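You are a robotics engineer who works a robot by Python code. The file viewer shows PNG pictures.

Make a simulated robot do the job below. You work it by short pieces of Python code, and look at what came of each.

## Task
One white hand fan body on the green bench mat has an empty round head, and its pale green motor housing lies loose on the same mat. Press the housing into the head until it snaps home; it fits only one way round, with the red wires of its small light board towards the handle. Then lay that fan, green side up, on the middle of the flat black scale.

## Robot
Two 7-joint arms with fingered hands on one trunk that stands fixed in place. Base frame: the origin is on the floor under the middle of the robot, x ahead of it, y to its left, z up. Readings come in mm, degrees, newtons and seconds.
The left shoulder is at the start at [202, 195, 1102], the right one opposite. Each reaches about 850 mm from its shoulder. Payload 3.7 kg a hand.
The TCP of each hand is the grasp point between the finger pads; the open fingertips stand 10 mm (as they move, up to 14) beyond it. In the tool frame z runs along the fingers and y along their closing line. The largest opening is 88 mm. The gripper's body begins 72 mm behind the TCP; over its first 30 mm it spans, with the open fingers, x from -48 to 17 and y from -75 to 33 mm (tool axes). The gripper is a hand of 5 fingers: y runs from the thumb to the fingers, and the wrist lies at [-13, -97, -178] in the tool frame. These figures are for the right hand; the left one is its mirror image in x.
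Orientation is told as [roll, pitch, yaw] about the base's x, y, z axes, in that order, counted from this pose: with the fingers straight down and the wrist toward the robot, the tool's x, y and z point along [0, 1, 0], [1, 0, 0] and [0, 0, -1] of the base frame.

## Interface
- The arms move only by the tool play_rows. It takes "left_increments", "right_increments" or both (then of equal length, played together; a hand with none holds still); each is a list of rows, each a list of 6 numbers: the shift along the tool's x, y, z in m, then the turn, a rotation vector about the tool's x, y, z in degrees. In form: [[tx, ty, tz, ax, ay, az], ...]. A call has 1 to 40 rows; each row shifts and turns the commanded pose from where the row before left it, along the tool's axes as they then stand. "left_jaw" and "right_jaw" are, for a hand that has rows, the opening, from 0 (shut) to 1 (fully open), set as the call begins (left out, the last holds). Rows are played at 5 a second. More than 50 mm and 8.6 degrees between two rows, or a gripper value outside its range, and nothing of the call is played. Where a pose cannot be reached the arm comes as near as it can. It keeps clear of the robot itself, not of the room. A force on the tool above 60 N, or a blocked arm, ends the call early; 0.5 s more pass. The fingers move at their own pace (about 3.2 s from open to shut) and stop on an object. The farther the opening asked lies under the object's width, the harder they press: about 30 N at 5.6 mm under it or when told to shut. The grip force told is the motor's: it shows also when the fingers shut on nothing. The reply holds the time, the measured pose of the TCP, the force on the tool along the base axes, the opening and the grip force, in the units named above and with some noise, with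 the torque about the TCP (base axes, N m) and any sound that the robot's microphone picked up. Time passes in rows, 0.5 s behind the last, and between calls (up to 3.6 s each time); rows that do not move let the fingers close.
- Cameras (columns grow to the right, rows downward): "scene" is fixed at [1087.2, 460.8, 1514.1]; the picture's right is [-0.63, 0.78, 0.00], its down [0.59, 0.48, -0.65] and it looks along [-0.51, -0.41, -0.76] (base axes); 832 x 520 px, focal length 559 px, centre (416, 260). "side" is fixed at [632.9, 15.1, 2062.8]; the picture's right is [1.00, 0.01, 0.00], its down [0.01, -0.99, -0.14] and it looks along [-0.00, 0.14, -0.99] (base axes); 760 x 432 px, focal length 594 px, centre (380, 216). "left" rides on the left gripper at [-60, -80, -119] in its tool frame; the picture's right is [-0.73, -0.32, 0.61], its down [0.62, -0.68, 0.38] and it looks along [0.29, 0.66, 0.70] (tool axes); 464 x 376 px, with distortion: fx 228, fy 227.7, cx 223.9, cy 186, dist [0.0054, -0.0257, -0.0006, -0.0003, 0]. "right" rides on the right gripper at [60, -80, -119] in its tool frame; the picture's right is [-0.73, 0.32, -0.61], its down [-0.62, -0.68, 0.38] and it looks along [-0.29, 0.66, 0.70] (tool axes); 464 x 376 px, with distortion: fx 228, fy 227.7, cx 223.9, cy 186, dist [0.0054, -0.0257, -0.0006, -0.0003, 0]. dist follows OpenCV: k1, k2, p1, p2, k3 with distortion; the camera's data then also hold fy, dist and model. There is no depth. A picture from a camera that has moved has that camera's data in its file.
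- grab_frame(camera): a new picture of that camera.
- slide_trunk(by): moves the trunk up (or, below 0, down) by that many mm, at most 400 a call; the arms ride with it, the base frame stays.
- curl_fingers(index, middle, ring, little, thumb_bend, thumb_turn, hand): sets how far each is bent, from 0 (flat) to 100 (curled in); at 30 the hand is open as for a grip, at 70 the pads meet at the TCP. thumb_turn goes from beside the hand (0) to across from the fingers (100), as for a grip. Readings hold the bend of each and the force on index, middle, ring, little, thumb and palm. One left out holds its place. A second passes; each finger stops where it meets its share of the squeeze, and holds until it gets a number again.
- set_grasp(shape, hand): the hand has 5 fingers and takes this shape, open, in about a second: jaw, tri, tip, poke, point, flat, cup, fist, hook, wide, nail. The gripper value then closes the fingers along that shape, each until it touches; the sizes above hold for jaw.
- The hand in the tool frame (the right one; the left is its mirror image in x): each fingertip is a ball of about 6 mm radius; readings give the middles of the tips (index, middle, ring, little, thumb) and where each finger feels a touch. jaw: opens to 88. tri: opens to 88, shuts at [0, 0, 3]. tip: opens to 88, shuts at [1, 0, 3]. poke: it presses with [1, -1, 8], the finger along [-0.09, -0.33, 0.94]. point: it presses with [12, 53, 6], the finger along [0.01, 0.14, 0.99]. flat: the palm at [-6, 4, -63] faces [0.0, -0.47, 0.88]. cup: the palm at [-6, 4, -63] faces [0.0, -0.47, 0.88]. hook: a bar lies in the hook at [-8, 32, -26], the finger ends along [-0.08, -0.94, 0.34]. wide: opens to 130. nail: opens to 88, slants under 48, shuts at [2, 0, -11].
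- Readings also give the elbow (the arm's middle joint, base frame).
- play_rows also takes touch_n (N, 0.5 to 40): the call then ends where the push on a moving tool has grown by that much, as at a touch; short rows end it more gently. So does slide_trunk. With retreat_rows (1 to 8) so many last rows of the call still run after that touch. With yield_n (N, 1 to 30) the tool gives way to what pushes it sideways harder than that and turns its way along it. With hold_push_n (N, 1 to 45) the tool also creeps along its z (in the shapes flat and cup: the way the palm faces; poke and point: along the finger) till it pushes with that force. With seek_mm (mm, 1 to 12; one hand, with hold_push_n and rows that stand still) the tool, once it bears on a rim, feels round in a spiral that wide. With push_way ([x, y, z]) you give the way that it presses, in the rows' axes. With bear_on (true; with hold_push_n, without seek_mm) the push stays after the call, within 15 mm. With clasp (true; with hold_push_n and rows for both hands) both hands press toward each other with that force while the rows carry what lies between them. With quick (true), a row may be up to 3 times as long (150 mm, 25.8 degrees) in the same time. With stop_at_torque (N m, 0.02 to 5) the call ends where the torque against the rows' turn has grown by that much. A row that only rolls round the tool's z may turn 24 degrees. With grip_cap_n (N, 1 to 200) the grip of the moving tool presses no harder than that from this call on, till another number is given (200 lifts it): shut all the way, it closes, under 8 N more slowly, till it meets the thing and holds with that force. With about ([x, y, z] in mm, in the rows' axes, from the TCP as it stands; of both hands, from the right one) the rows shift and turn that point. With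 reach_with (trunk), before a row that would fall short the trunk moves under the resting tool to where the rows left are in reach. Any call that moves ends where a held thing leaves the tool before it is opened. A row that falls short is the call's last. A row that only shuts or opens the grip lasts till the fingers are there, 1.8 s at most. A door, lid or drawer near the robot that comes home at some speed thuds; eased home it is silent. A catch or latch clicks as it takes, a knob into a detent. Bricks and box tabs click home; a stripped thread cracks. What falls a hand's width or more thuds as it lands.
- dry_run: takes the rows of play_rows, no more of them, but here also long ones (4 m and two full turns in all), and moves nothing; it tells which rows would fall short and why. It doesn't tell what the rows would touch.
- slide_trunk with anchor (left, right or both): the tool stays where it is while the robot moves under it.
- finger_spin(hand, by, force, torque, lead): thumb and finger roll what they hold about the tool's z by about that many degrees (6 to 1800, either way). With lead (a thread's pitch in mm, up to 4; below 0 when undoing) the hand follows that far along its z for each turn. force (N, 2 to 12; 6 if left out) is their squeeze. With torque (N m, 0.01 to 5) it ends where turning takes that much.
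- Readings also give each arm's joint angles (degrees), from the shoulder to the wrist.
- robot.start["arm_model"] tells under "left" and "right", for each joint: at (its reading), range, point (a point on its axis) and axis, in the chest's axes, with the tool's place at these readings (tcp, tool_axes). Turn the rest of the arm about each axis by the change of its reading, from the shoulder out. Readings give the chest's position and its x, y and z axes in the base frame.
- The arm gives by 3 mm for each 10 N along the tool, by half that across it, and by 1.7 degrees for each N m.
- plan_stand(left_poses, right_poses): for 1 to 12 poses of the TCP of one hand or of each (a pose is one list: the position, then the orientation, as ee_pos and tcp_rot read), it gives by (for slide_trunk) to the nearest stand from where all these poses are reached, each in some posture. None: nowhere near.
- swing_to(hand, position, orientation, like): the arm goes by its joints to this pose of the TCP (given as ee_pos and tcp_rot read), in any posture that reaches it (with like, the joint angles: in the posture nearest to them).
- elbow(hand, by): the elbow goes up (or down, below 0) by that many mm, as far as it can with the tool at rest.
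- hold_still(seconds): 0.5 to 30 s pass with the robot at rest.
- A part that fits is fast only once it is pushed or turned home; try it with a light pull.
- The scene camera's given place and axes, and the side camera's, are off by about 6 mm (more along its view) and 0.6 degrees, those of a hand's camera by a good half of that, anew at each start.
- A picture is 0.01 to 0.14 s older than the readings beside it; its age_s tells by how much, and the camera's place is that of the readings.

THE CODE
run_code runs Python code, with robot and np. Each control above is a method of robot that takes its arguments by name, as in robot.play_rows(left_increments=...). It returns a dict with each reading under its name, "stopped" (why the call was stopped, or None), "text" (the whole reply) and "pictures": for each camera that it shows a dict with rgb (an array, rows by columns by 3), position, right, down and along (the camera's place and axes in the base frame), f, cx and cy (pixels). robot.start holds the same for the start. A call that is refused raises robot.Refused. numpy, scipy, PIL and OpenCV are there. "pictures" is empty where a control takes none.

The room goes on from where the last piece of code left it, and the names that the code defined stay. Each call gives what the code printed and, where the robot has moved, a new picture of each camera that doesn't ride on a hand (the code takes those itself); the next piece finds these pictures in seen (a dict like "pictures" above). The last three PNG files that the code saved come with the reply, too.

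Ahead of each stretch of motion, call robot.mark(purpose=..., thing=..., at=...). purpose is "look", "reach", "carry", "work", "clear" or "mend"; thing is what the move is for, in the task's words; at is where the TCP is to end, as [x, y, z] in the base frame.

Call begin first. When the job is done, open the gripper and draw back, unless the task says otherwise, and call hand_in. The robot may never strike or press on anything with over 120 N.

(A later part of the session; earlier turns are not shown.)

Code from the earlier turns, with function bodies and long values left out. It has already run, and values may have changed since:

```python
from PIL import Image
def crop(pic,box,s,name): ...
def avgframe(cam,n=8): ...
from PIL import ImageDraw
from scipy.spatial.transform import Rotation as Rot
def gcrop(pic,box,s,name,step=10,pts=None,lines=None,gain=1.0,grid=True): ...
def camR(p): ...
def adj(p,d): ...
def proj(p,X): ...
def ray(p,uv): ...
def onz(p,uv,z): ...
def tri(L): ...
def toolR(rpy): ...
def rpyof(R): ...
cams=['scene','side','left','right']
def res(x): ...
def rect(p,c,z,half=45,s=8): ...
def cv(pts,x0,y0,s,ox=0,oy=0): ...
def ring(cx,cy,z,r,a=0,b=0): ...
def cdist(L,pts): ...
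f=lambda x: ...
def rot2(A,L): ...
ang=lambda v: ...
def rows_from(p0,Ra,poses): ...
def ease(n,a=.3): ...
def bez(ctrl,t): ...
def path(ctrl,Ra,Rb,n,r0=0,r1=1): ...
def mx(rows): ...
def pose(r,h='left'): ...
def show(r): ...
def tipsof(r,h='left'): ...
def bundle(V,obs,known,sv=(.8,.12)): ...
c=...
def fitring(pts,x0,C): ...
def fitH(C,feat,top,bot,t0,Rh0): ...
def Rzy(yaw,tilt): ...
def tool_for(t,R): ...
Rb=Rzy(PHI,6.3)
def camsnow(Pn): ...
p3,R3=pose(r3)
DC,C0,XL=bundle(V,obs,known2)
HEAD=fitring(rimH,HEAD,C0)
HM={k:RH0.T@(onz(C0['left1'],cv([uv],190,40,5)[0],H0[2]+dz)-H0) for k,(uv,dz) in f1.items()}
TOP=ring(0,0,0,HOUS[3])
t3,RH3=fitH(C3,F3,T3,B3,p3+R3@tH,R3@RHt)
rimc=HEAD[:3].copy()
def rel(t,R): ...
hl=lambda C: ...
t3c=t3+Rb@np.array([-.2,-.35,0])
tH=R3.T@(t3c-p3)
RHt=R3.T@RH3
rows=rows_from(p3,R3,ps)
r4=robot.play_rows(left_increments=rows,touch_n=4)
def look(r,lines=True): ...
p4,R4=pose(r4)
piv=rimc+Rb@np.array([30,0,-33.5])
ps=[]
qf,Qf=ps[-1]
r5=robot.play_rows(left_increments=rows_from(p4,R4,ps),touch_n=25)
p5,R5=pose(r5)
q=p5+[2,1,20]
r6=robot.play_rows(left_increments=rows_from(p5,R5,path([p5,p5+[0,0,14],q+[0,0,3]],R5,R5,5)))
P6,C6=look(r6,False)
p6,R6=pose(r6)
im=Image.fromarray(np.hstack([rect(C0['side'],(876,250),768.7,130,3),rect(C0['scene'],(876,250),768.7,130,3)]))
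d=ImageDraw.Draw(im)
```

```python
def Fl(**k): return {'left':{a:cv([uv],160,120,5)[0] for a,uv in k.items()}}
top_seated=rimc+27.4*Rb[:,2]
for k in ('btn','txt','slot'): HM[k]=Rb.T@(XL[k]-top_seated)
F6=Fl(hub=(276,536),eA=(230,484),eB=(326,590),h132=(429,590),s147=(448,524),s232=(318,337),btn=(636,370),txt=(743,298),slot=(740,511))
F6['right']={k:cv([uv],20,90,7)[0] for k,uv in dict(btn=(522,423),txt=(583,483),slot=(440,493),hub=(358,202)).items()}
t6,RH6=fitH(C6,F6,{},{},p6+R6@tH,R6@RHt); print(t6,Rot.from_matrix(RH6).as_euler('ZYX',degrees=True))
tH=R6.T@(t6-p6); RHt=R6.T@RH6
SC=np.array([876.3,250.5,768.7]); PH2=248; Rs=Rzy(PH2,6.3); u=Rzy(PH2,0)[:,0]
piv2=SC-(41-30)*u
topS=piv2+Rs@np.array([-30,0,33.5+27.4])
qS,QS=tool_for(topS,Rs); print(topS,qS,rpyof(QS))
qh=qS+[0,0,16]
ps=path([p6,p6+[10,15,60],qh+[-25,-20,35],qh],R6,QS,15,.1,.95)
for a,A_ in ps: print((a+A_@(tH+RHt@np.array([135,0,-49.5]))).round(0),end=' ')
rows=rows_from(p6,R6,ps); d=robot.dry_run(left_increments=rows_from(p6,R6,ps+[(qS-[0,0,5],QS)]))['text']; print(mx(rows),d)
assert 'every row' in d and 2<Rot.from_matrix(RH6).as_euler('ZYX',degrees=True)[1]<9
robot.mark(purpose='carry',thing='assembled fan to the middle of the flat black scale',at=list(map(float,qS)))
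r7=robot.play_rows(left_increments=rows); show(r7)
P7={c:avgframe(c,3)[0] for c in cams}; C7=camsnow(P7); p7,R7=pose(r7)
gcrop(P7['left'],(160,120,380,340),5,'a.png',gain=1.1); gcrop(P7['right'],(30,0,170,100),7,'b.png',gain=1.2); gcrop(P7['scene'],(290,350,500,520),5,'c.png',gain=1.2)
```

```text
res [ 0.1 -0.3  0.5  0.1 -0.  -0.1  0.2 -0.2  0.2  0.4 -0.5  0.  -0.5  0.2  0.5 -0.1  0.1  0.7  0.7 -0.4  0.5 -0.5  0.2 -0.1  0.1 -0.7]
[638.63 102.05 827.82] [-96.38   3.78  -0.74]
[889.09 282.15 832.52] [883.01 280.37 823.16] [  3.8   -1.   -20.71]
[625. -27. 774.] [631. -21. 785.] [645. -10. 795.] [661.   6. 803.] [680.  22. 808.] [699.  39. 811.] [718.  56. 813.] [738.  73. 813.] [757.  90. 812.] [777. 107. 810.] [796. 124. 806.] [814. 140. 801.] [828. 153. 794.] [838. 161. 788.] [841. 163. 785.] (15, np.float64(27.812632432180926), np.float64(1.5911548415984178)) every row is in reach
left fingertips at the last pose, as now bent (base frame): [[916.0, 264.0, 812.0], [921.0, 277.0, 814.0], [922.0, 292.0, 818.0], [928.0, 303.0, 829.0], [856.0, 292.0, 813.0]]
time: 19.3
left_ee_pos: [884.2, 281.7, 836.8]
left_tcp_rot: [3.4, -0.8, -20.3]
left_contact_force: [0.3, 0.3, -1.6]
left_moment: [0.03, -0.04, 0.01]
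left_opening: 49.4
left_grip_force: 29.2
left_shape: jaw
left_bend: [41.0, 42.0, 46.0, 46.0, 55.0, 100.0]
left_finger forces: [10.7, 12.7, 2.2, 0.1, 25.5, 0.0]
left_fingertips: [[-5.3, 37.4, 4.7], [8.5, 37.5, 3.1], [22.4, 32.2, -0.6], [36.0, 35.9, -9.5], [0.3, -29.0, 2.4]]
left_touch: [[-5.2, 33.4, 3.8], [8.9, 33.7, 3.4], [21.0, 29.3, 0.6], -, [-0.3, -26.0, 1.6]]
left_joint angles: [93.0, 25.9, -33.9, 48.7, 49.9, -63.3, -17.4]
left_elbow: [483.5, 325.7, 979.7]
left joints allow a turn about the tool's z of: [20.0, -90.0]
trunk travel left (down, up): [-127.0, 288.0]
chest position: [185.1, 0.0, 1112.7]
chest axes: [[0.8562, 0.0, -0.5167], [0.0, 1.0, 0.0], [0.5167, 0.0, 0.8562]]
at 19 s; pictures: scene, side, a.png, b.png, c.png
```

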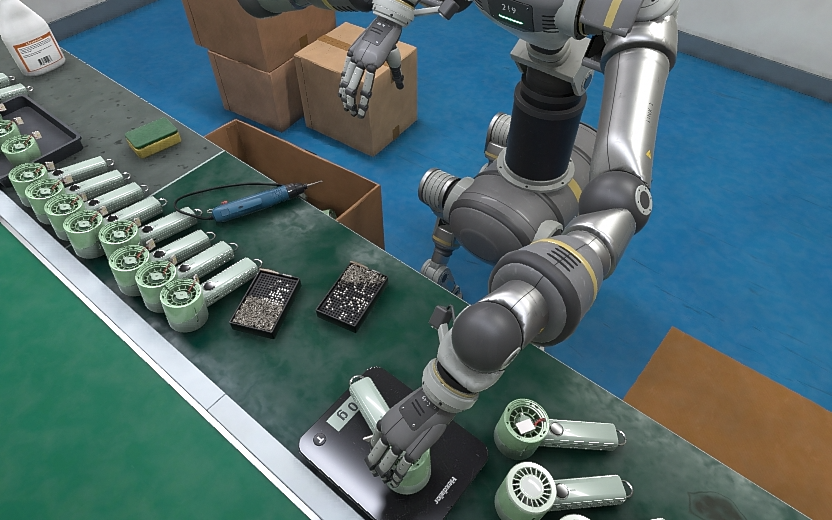

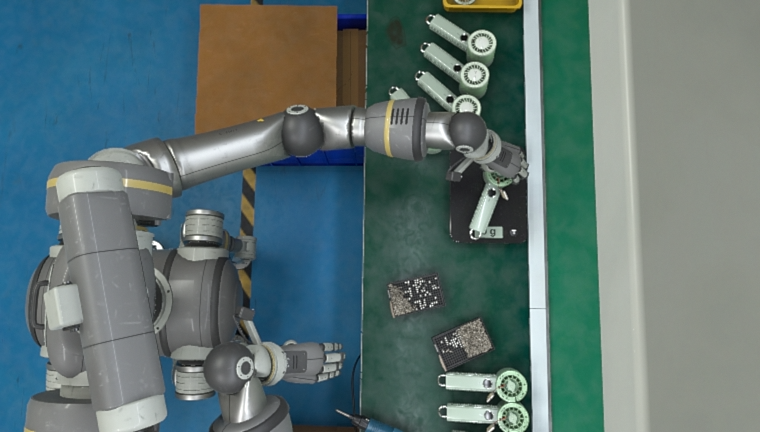

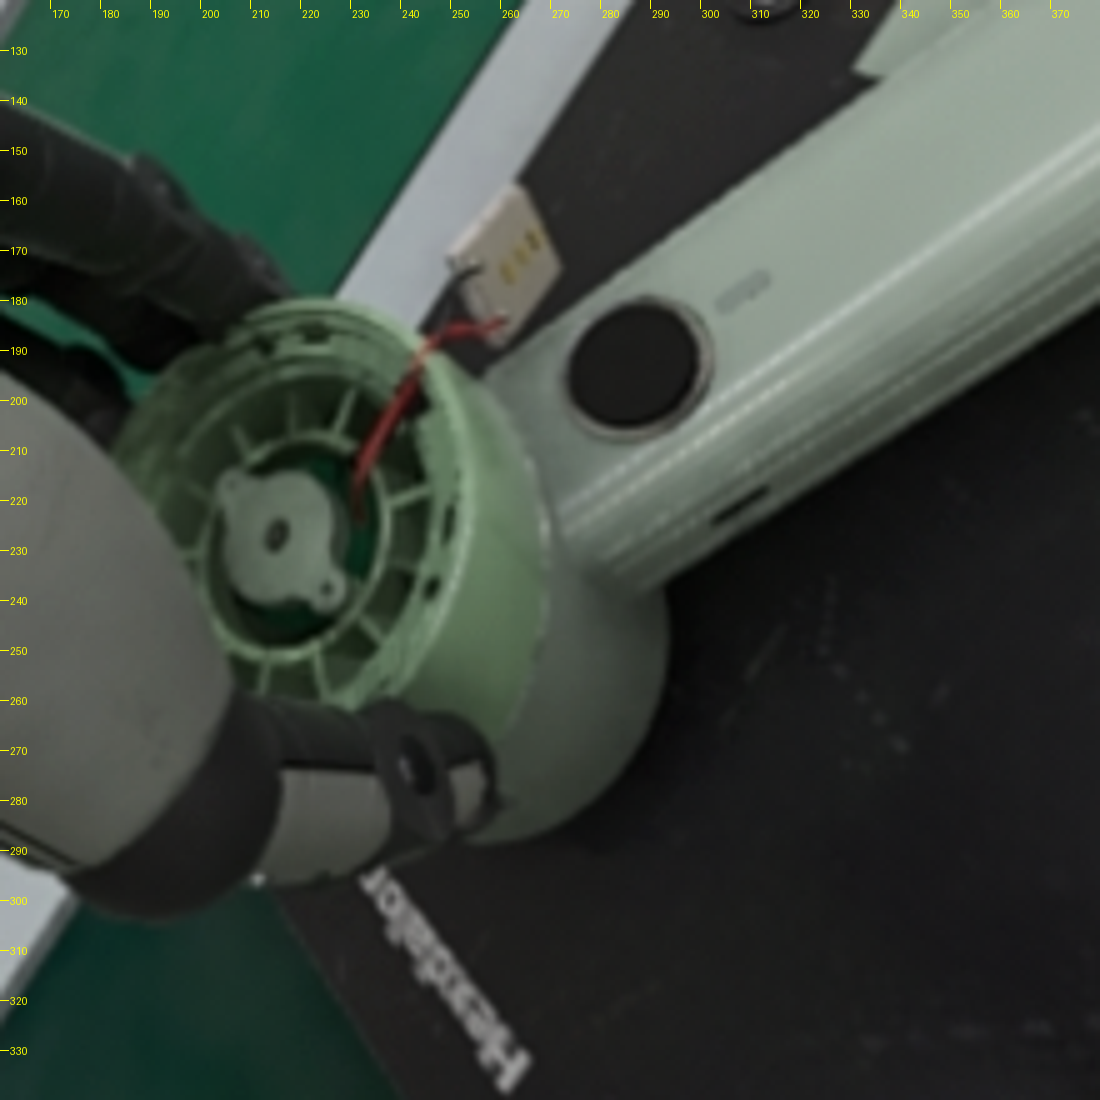

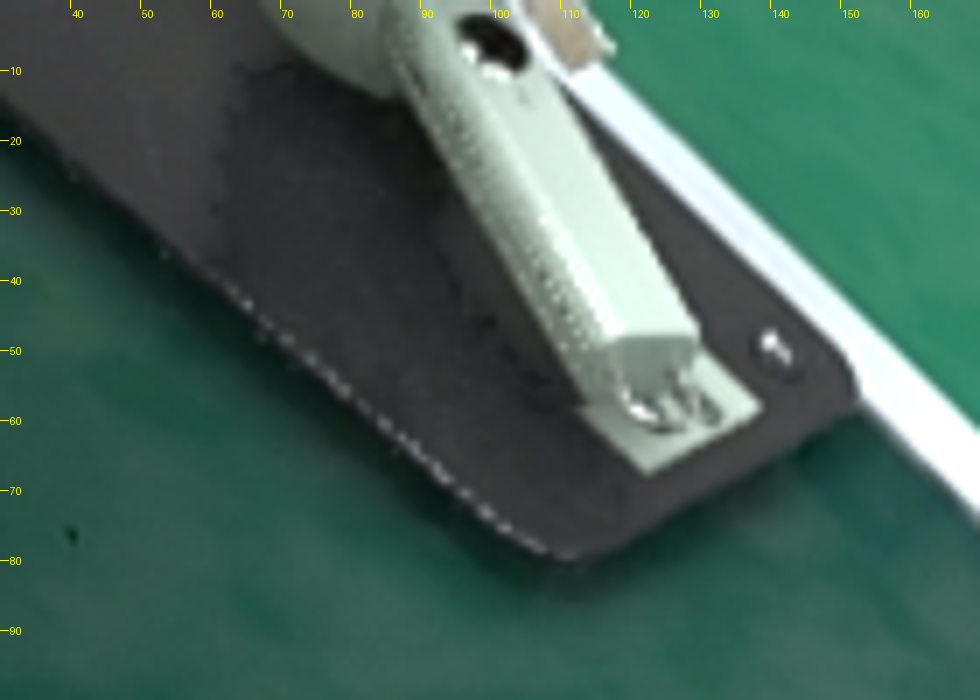

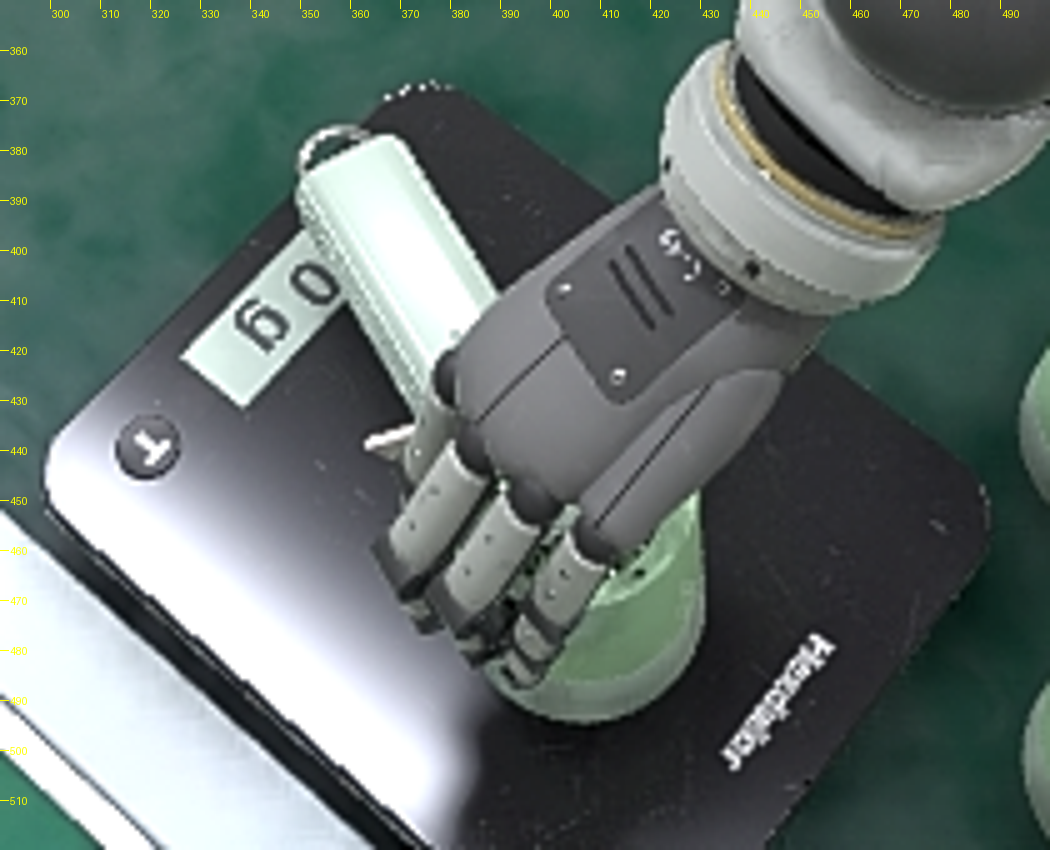

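```python
ps=[(p7-[0,0,dz],QS) for dz in (3.5,7.5,10.5,12.5,14,15,16,17)]
robot.mark(purpose='carry',thing='assembled fan onto the middle of the flat black scale',at=[float(p7[0]),float(p7[1]),float(qS[2])])
r8=robot.play_rows(left_increments=rows_from(p7,R7,ps),touch_n=2); show(r8)
P8={c:avgframe(c,3)[0] for c in cams}; p8,R8=pose(r8)
gcrop(P8['left'],(160,120,380,340),4,'a.png',gain=1.1); gcrop(P8['scene'],(290,350,500,520),5,'c.png',gain=1.2)
```

```text
time: 21.4
left_ee_pos: [882.3, 280.5, 822.0]
left_tcp_rot: [3.9, -1.1, -20.9]
left_contact_force: [-1.1, -0.3, 0.7]
left_moment: [0.01, -0.04, 0.0]
left_opening: 49.4
left_grip_force: 29.6
left_shape: jaw
left_bend: [41.0, 42.0, 46.0, 46.0, 55.0, 100.0]
left_finger forces: [10.7, 12.8, 2.3, 0.0, 25.7, 0.1]
left_fingertips: [[-5.3, 37.4, 4.7], [8.5, 37.5, 3.1], [22.4, 32.2, -0.6], [36.0, 35.9, -9.5], [0.3, -29.0, 2.4]]
left_touch: [[-4.6, 34.4, 4.3], [9.2, 33.4, 3.1], [20.3, 29.8, -0.1], -, [-1.0, -25.2, 2.4]]
left_joint angles: [91.7, 25.7, -33.9, 48.3, 49.8, -61.5, -18.5]
left_elbow: [482.7, 324.4, 968.8]
left joints allow a turn about the tool's z of: [20.0, -90.0]
trunk travel left (down, up): [-127.0, 288.0]
chest position: [184.9, 0.0, 1112.7]
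chest axes: [[0.8563, 0.0, -0.5165], [0.0, 1.0, 0.0], [0.5165, 0.0, 0.8563]]
stopped in row 8 (left hand): the force on the tool changed by as much as was asked; the commanded pose now lies on the row's line, as far along as the tool got
at 21 s; pictures: scene, side, a.png, c.png
```

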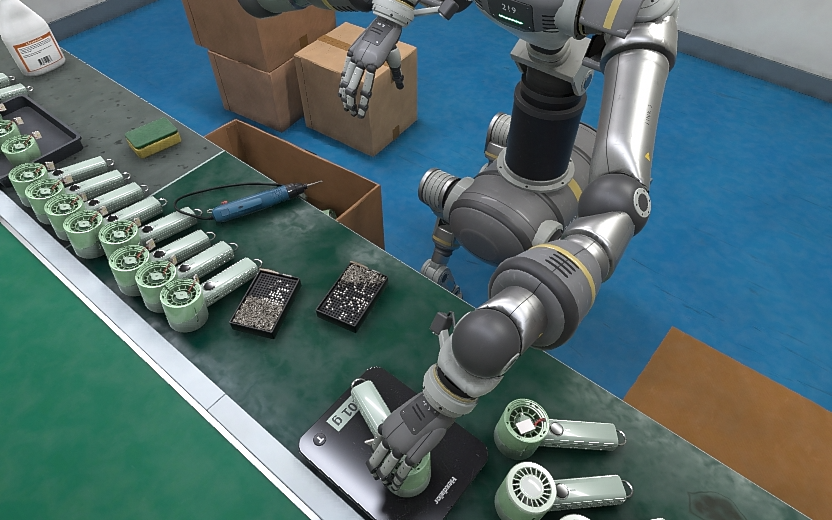

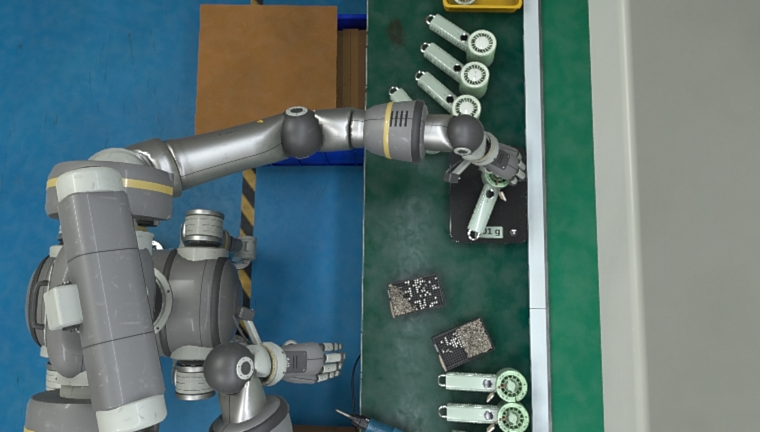

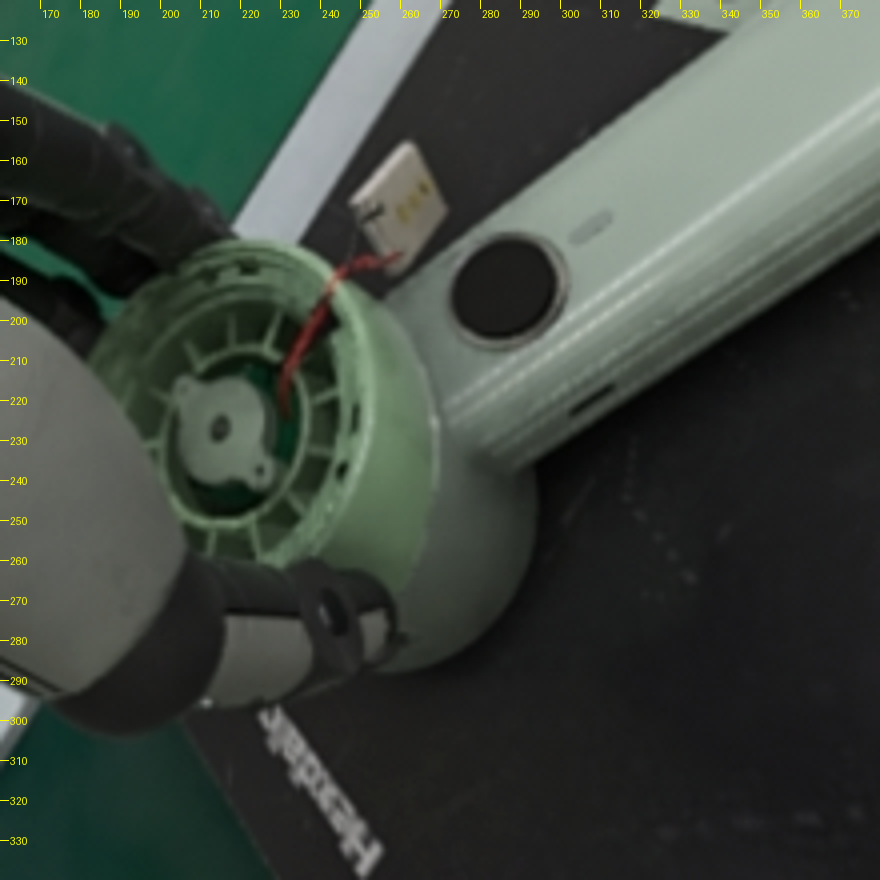

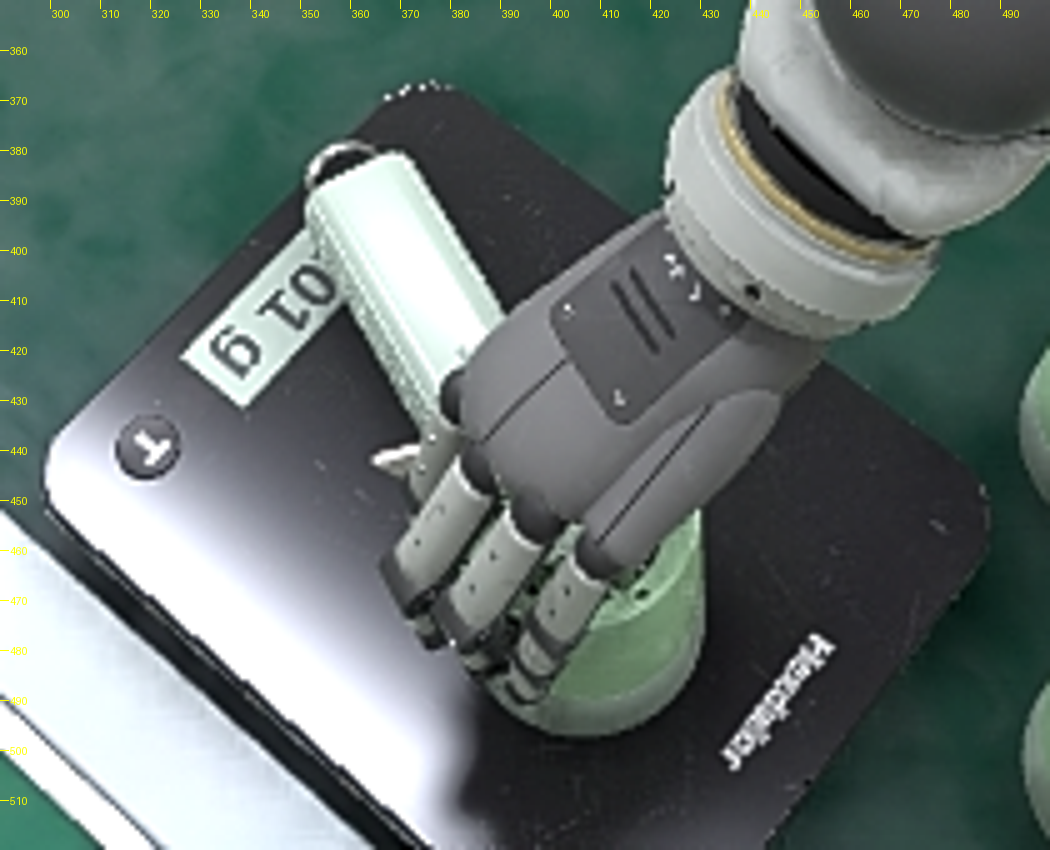

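```python
end=np.array([760,320,940.])
robot.mark(purpose='clear',thing='assembled fan on the scale',at=list(map(float,end)))
r9=robot.play_rows(left_increments=[[0]*6],left_jaw=1.0); show(r9)
p9,R9=pose(r9)
assert r9['left_opening']>82 and max(r9['left_finger forces'])<.5
ps=path([p9,p9+[1,0,70],p9+[0,0,110],end],R9,R9,10); rows=rows_from(p9,R9,ps); print(mx(rows),[ (a-p9).round(0) for a,_ in ps[:4]])
r10=robot.play_rows(left_increments=rows); show(r10)
P10={c:avgframe(c,3)[0] for c in cams}
gcrop(P10['scene'],(290,350,500,520),5,'a.png')
c=dict(C0['side']); c['rgb']=P10['side']['rgb']
im=Image.fromarray(rect(c,(876,250),785,130,3)); d=ImageDraw.Draw(im); d.line([(390,0),(390,780)],fill='yellow'); d.line([(0,390),(780,390)],fill='yellow'); im.save('b.png')
gcrop(P10['left'],(130,40,400,260),4,'c.png',gain=1.2)
```

```text
time: 23.6
left_ee_pos: [882.3, 280.6, 822.0]
left_tcp_rot: [3.8, -1.1, -20.8]
left_contact_force: [0.3, -0.3, 0.3]
left_mean force: [0.06, 0.04, 0.11]
left_moment: [0.01, 0.02, 0.03]
left_opening: 81.3
left_grip_force: 0.0
left_shape: jaw
left_bend: [32.0, 30.0, 30.0, 30.0, 35.0, 97.0]
left_finger forces: [0.0, 0.0, 0.0, 0.0, 0.1, 0.0]
left_fingertips: [[-5.5, 46.9, 2.7], [9.1, 48.8, 3.3], [22.7, 50.2, -0.1], [36.3, 48.6, -15.9], [-0.6, -49.9, 1.0]]
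left_joint angles: [91.7, 25.7, -33.8, 48.3, 49.8, -61.5, -18.5]
left_elbow: [481.3, 325.9, 970.7]
left joints allow a turn about the tool's z of: [20.0, -90.0]
trunk travel left (down, up): [-127.0, 288.0]
chest position: [185.0, 0.0, 1112.7]
chest axes: [[0.8562, 0.0, -0.5166], [0.0, 1.0, 0.0], [0.5166, 0.0, 0.8562]]
Traceback (most recent call last):
  File "code24", line 6, in <module>
    assert r9['left_opening']>82 and max(r9['left_finger forces'])<.5
           ^^^^^^^^^^^^^^^^^^^^^^^^^^^^^^^^^^^^^^^^^^^^^^^^^^^^^^^^^^
AssertionError
at 24 s; pictures: scene, side
```

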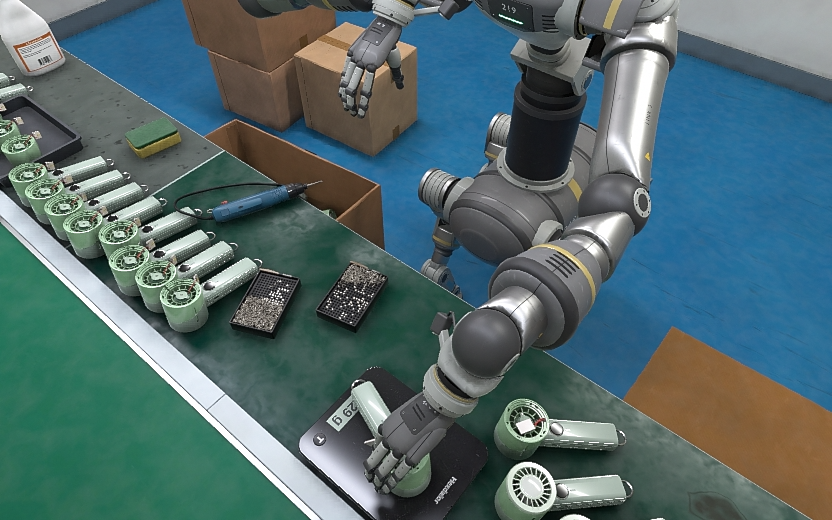

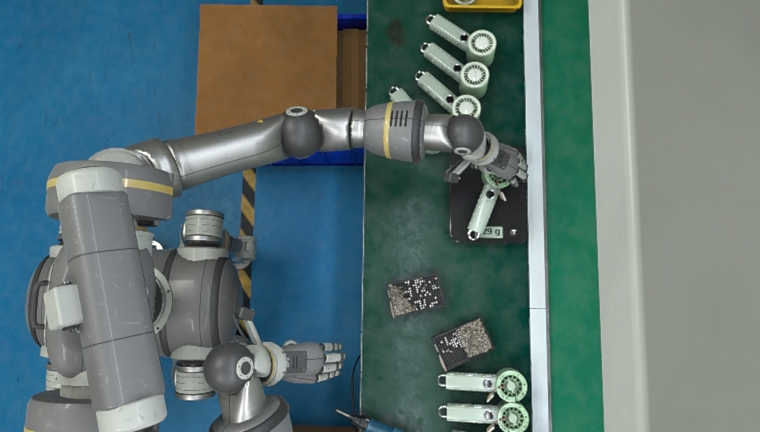

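```python
ps=path([p9,p9+[3,-1,70],p9+[0,0,110],end],R9,R9,10); rows=rows_from(p9,R9,ps); print(mx(rows),[ (a-p9).round(0) for a,_ in ps[:4]])
r10=robot.play_rows(left_increments=rows); show(r10)
P10={c:avgframe(c,3)[0] for c in cams}
gcrop(P10['scene'],(290,350,500,520),5,'a.png')
c=dict(C0['side']); c['rgb']=P10['side']['rgb']
im=Image.fromarray(rect(c,(876,250),785,130,3)); d=ImageDraw.Draw(im); d.line([(390,0),(390,780)],fill='yellow'); d.line([(0,390),(780,390)],fill='yellow'); im.save('b.png')
gcrop(P10['left'],(130,40,400,260),4,'c.png',gain=1.2)
```

```text
(10, np.float64(26.385178733282473), np.float64(5.7326005256303646e-15)) [array([ 0., -0.,  7.]), array([ 1., -0., 25.]), array([-1.,  0., 51.]), array([-10.,   3.,  76.])]
time: 28.2
left_ee_pos: [762.3, 322.2, 940.8]
left_tcp_rot: [3.9, -1.1, -20.8]
left_contact_force: [0.6, 0.2, -0.4]
left_moment: [0.0, -0.01, -0.02]
left_opening: 81.3
left_grip_force: 0.1
left_shape: jaw
left_bend: [31.0, 30.0, 30.0, 30.0, 35.0, 97.0]
left_finger forces: [0.0, 0.0, 0.1, 0.1, 0.0, 0.0]
left_fingertips: [[-5.1, 48.0, 3.2], [9.7, 48.9, 2.4], [22.7, 50.2, -0.1], [36.3, 48.6, -15.9], [-0.6, -49.9, 1.0]]
left_joint angles: [82.2, 46.9, -25.5, 90.6, 57.5, -82.4, -2.2]
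left_elbow: [404.7, 428.9, 975.4]
left joints allow a turn about the tool's z of: [90.0, -80.0]
trunk travel left (down, up): [-127.0, 288.0]
chest position: [185.1, 0.0, 1112.6]
chest axes: [[0.856, 0.0001, -0.517], [-0.0001, 1.0, 0.0001], [0.517, 0.0, 0.856]]
at 30 s; pictures: scene, side, a.png, b.png, c.png
```

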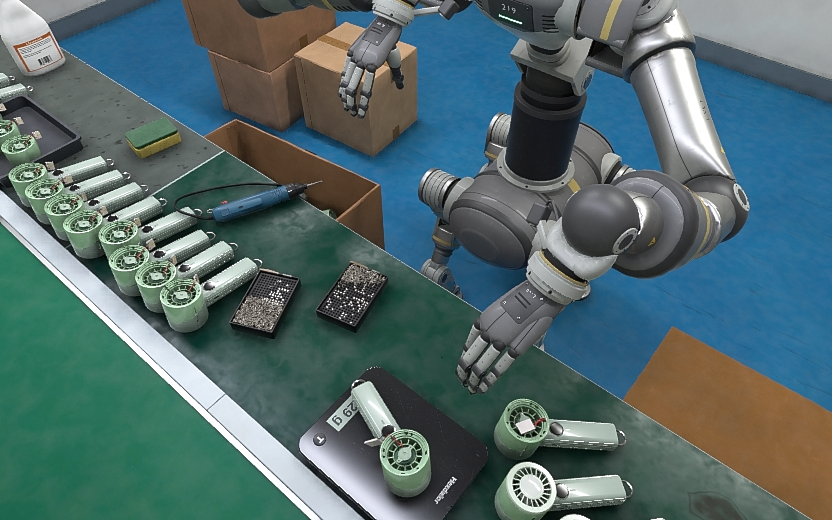

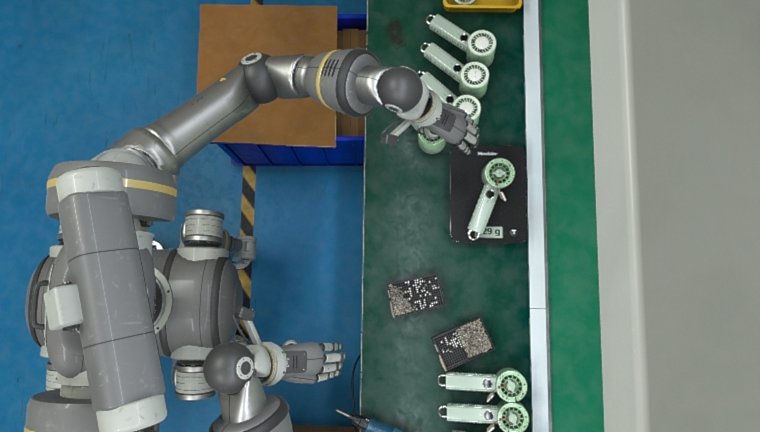

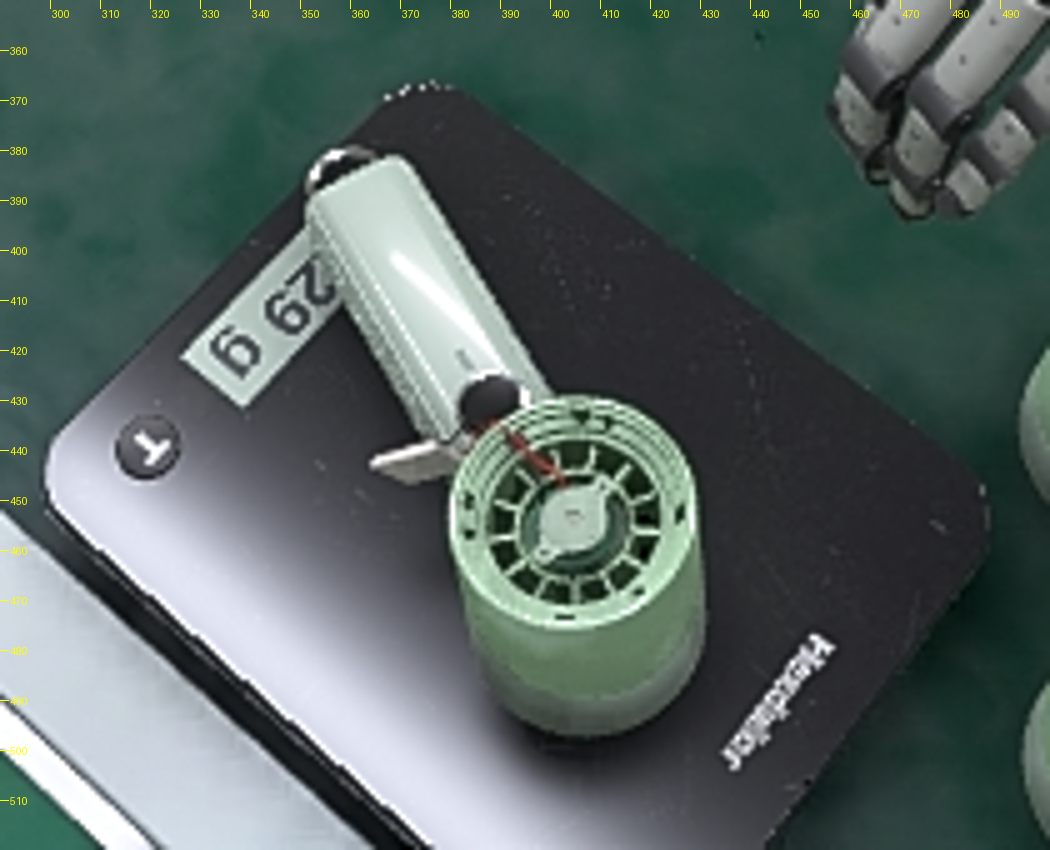

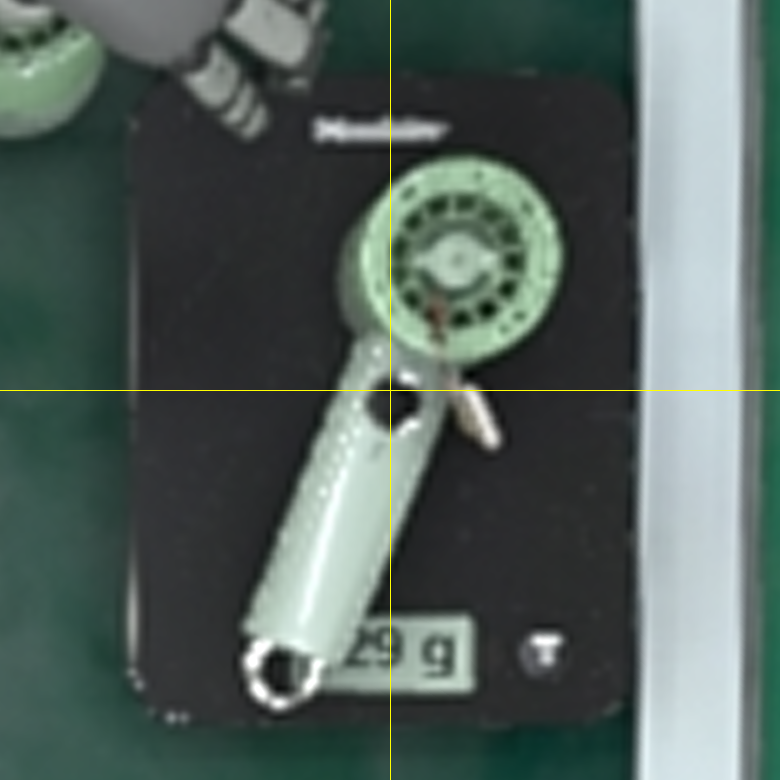

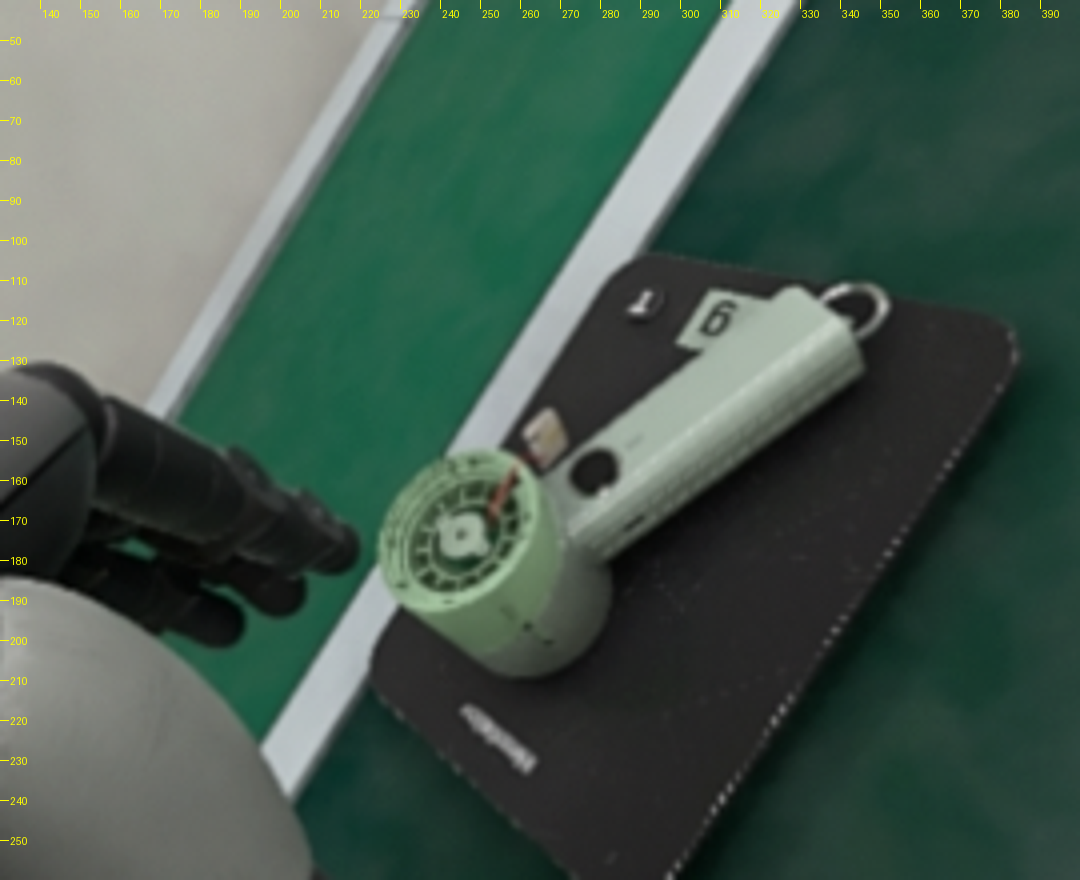

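Request:
hand_in()

```text
Handed in.
```

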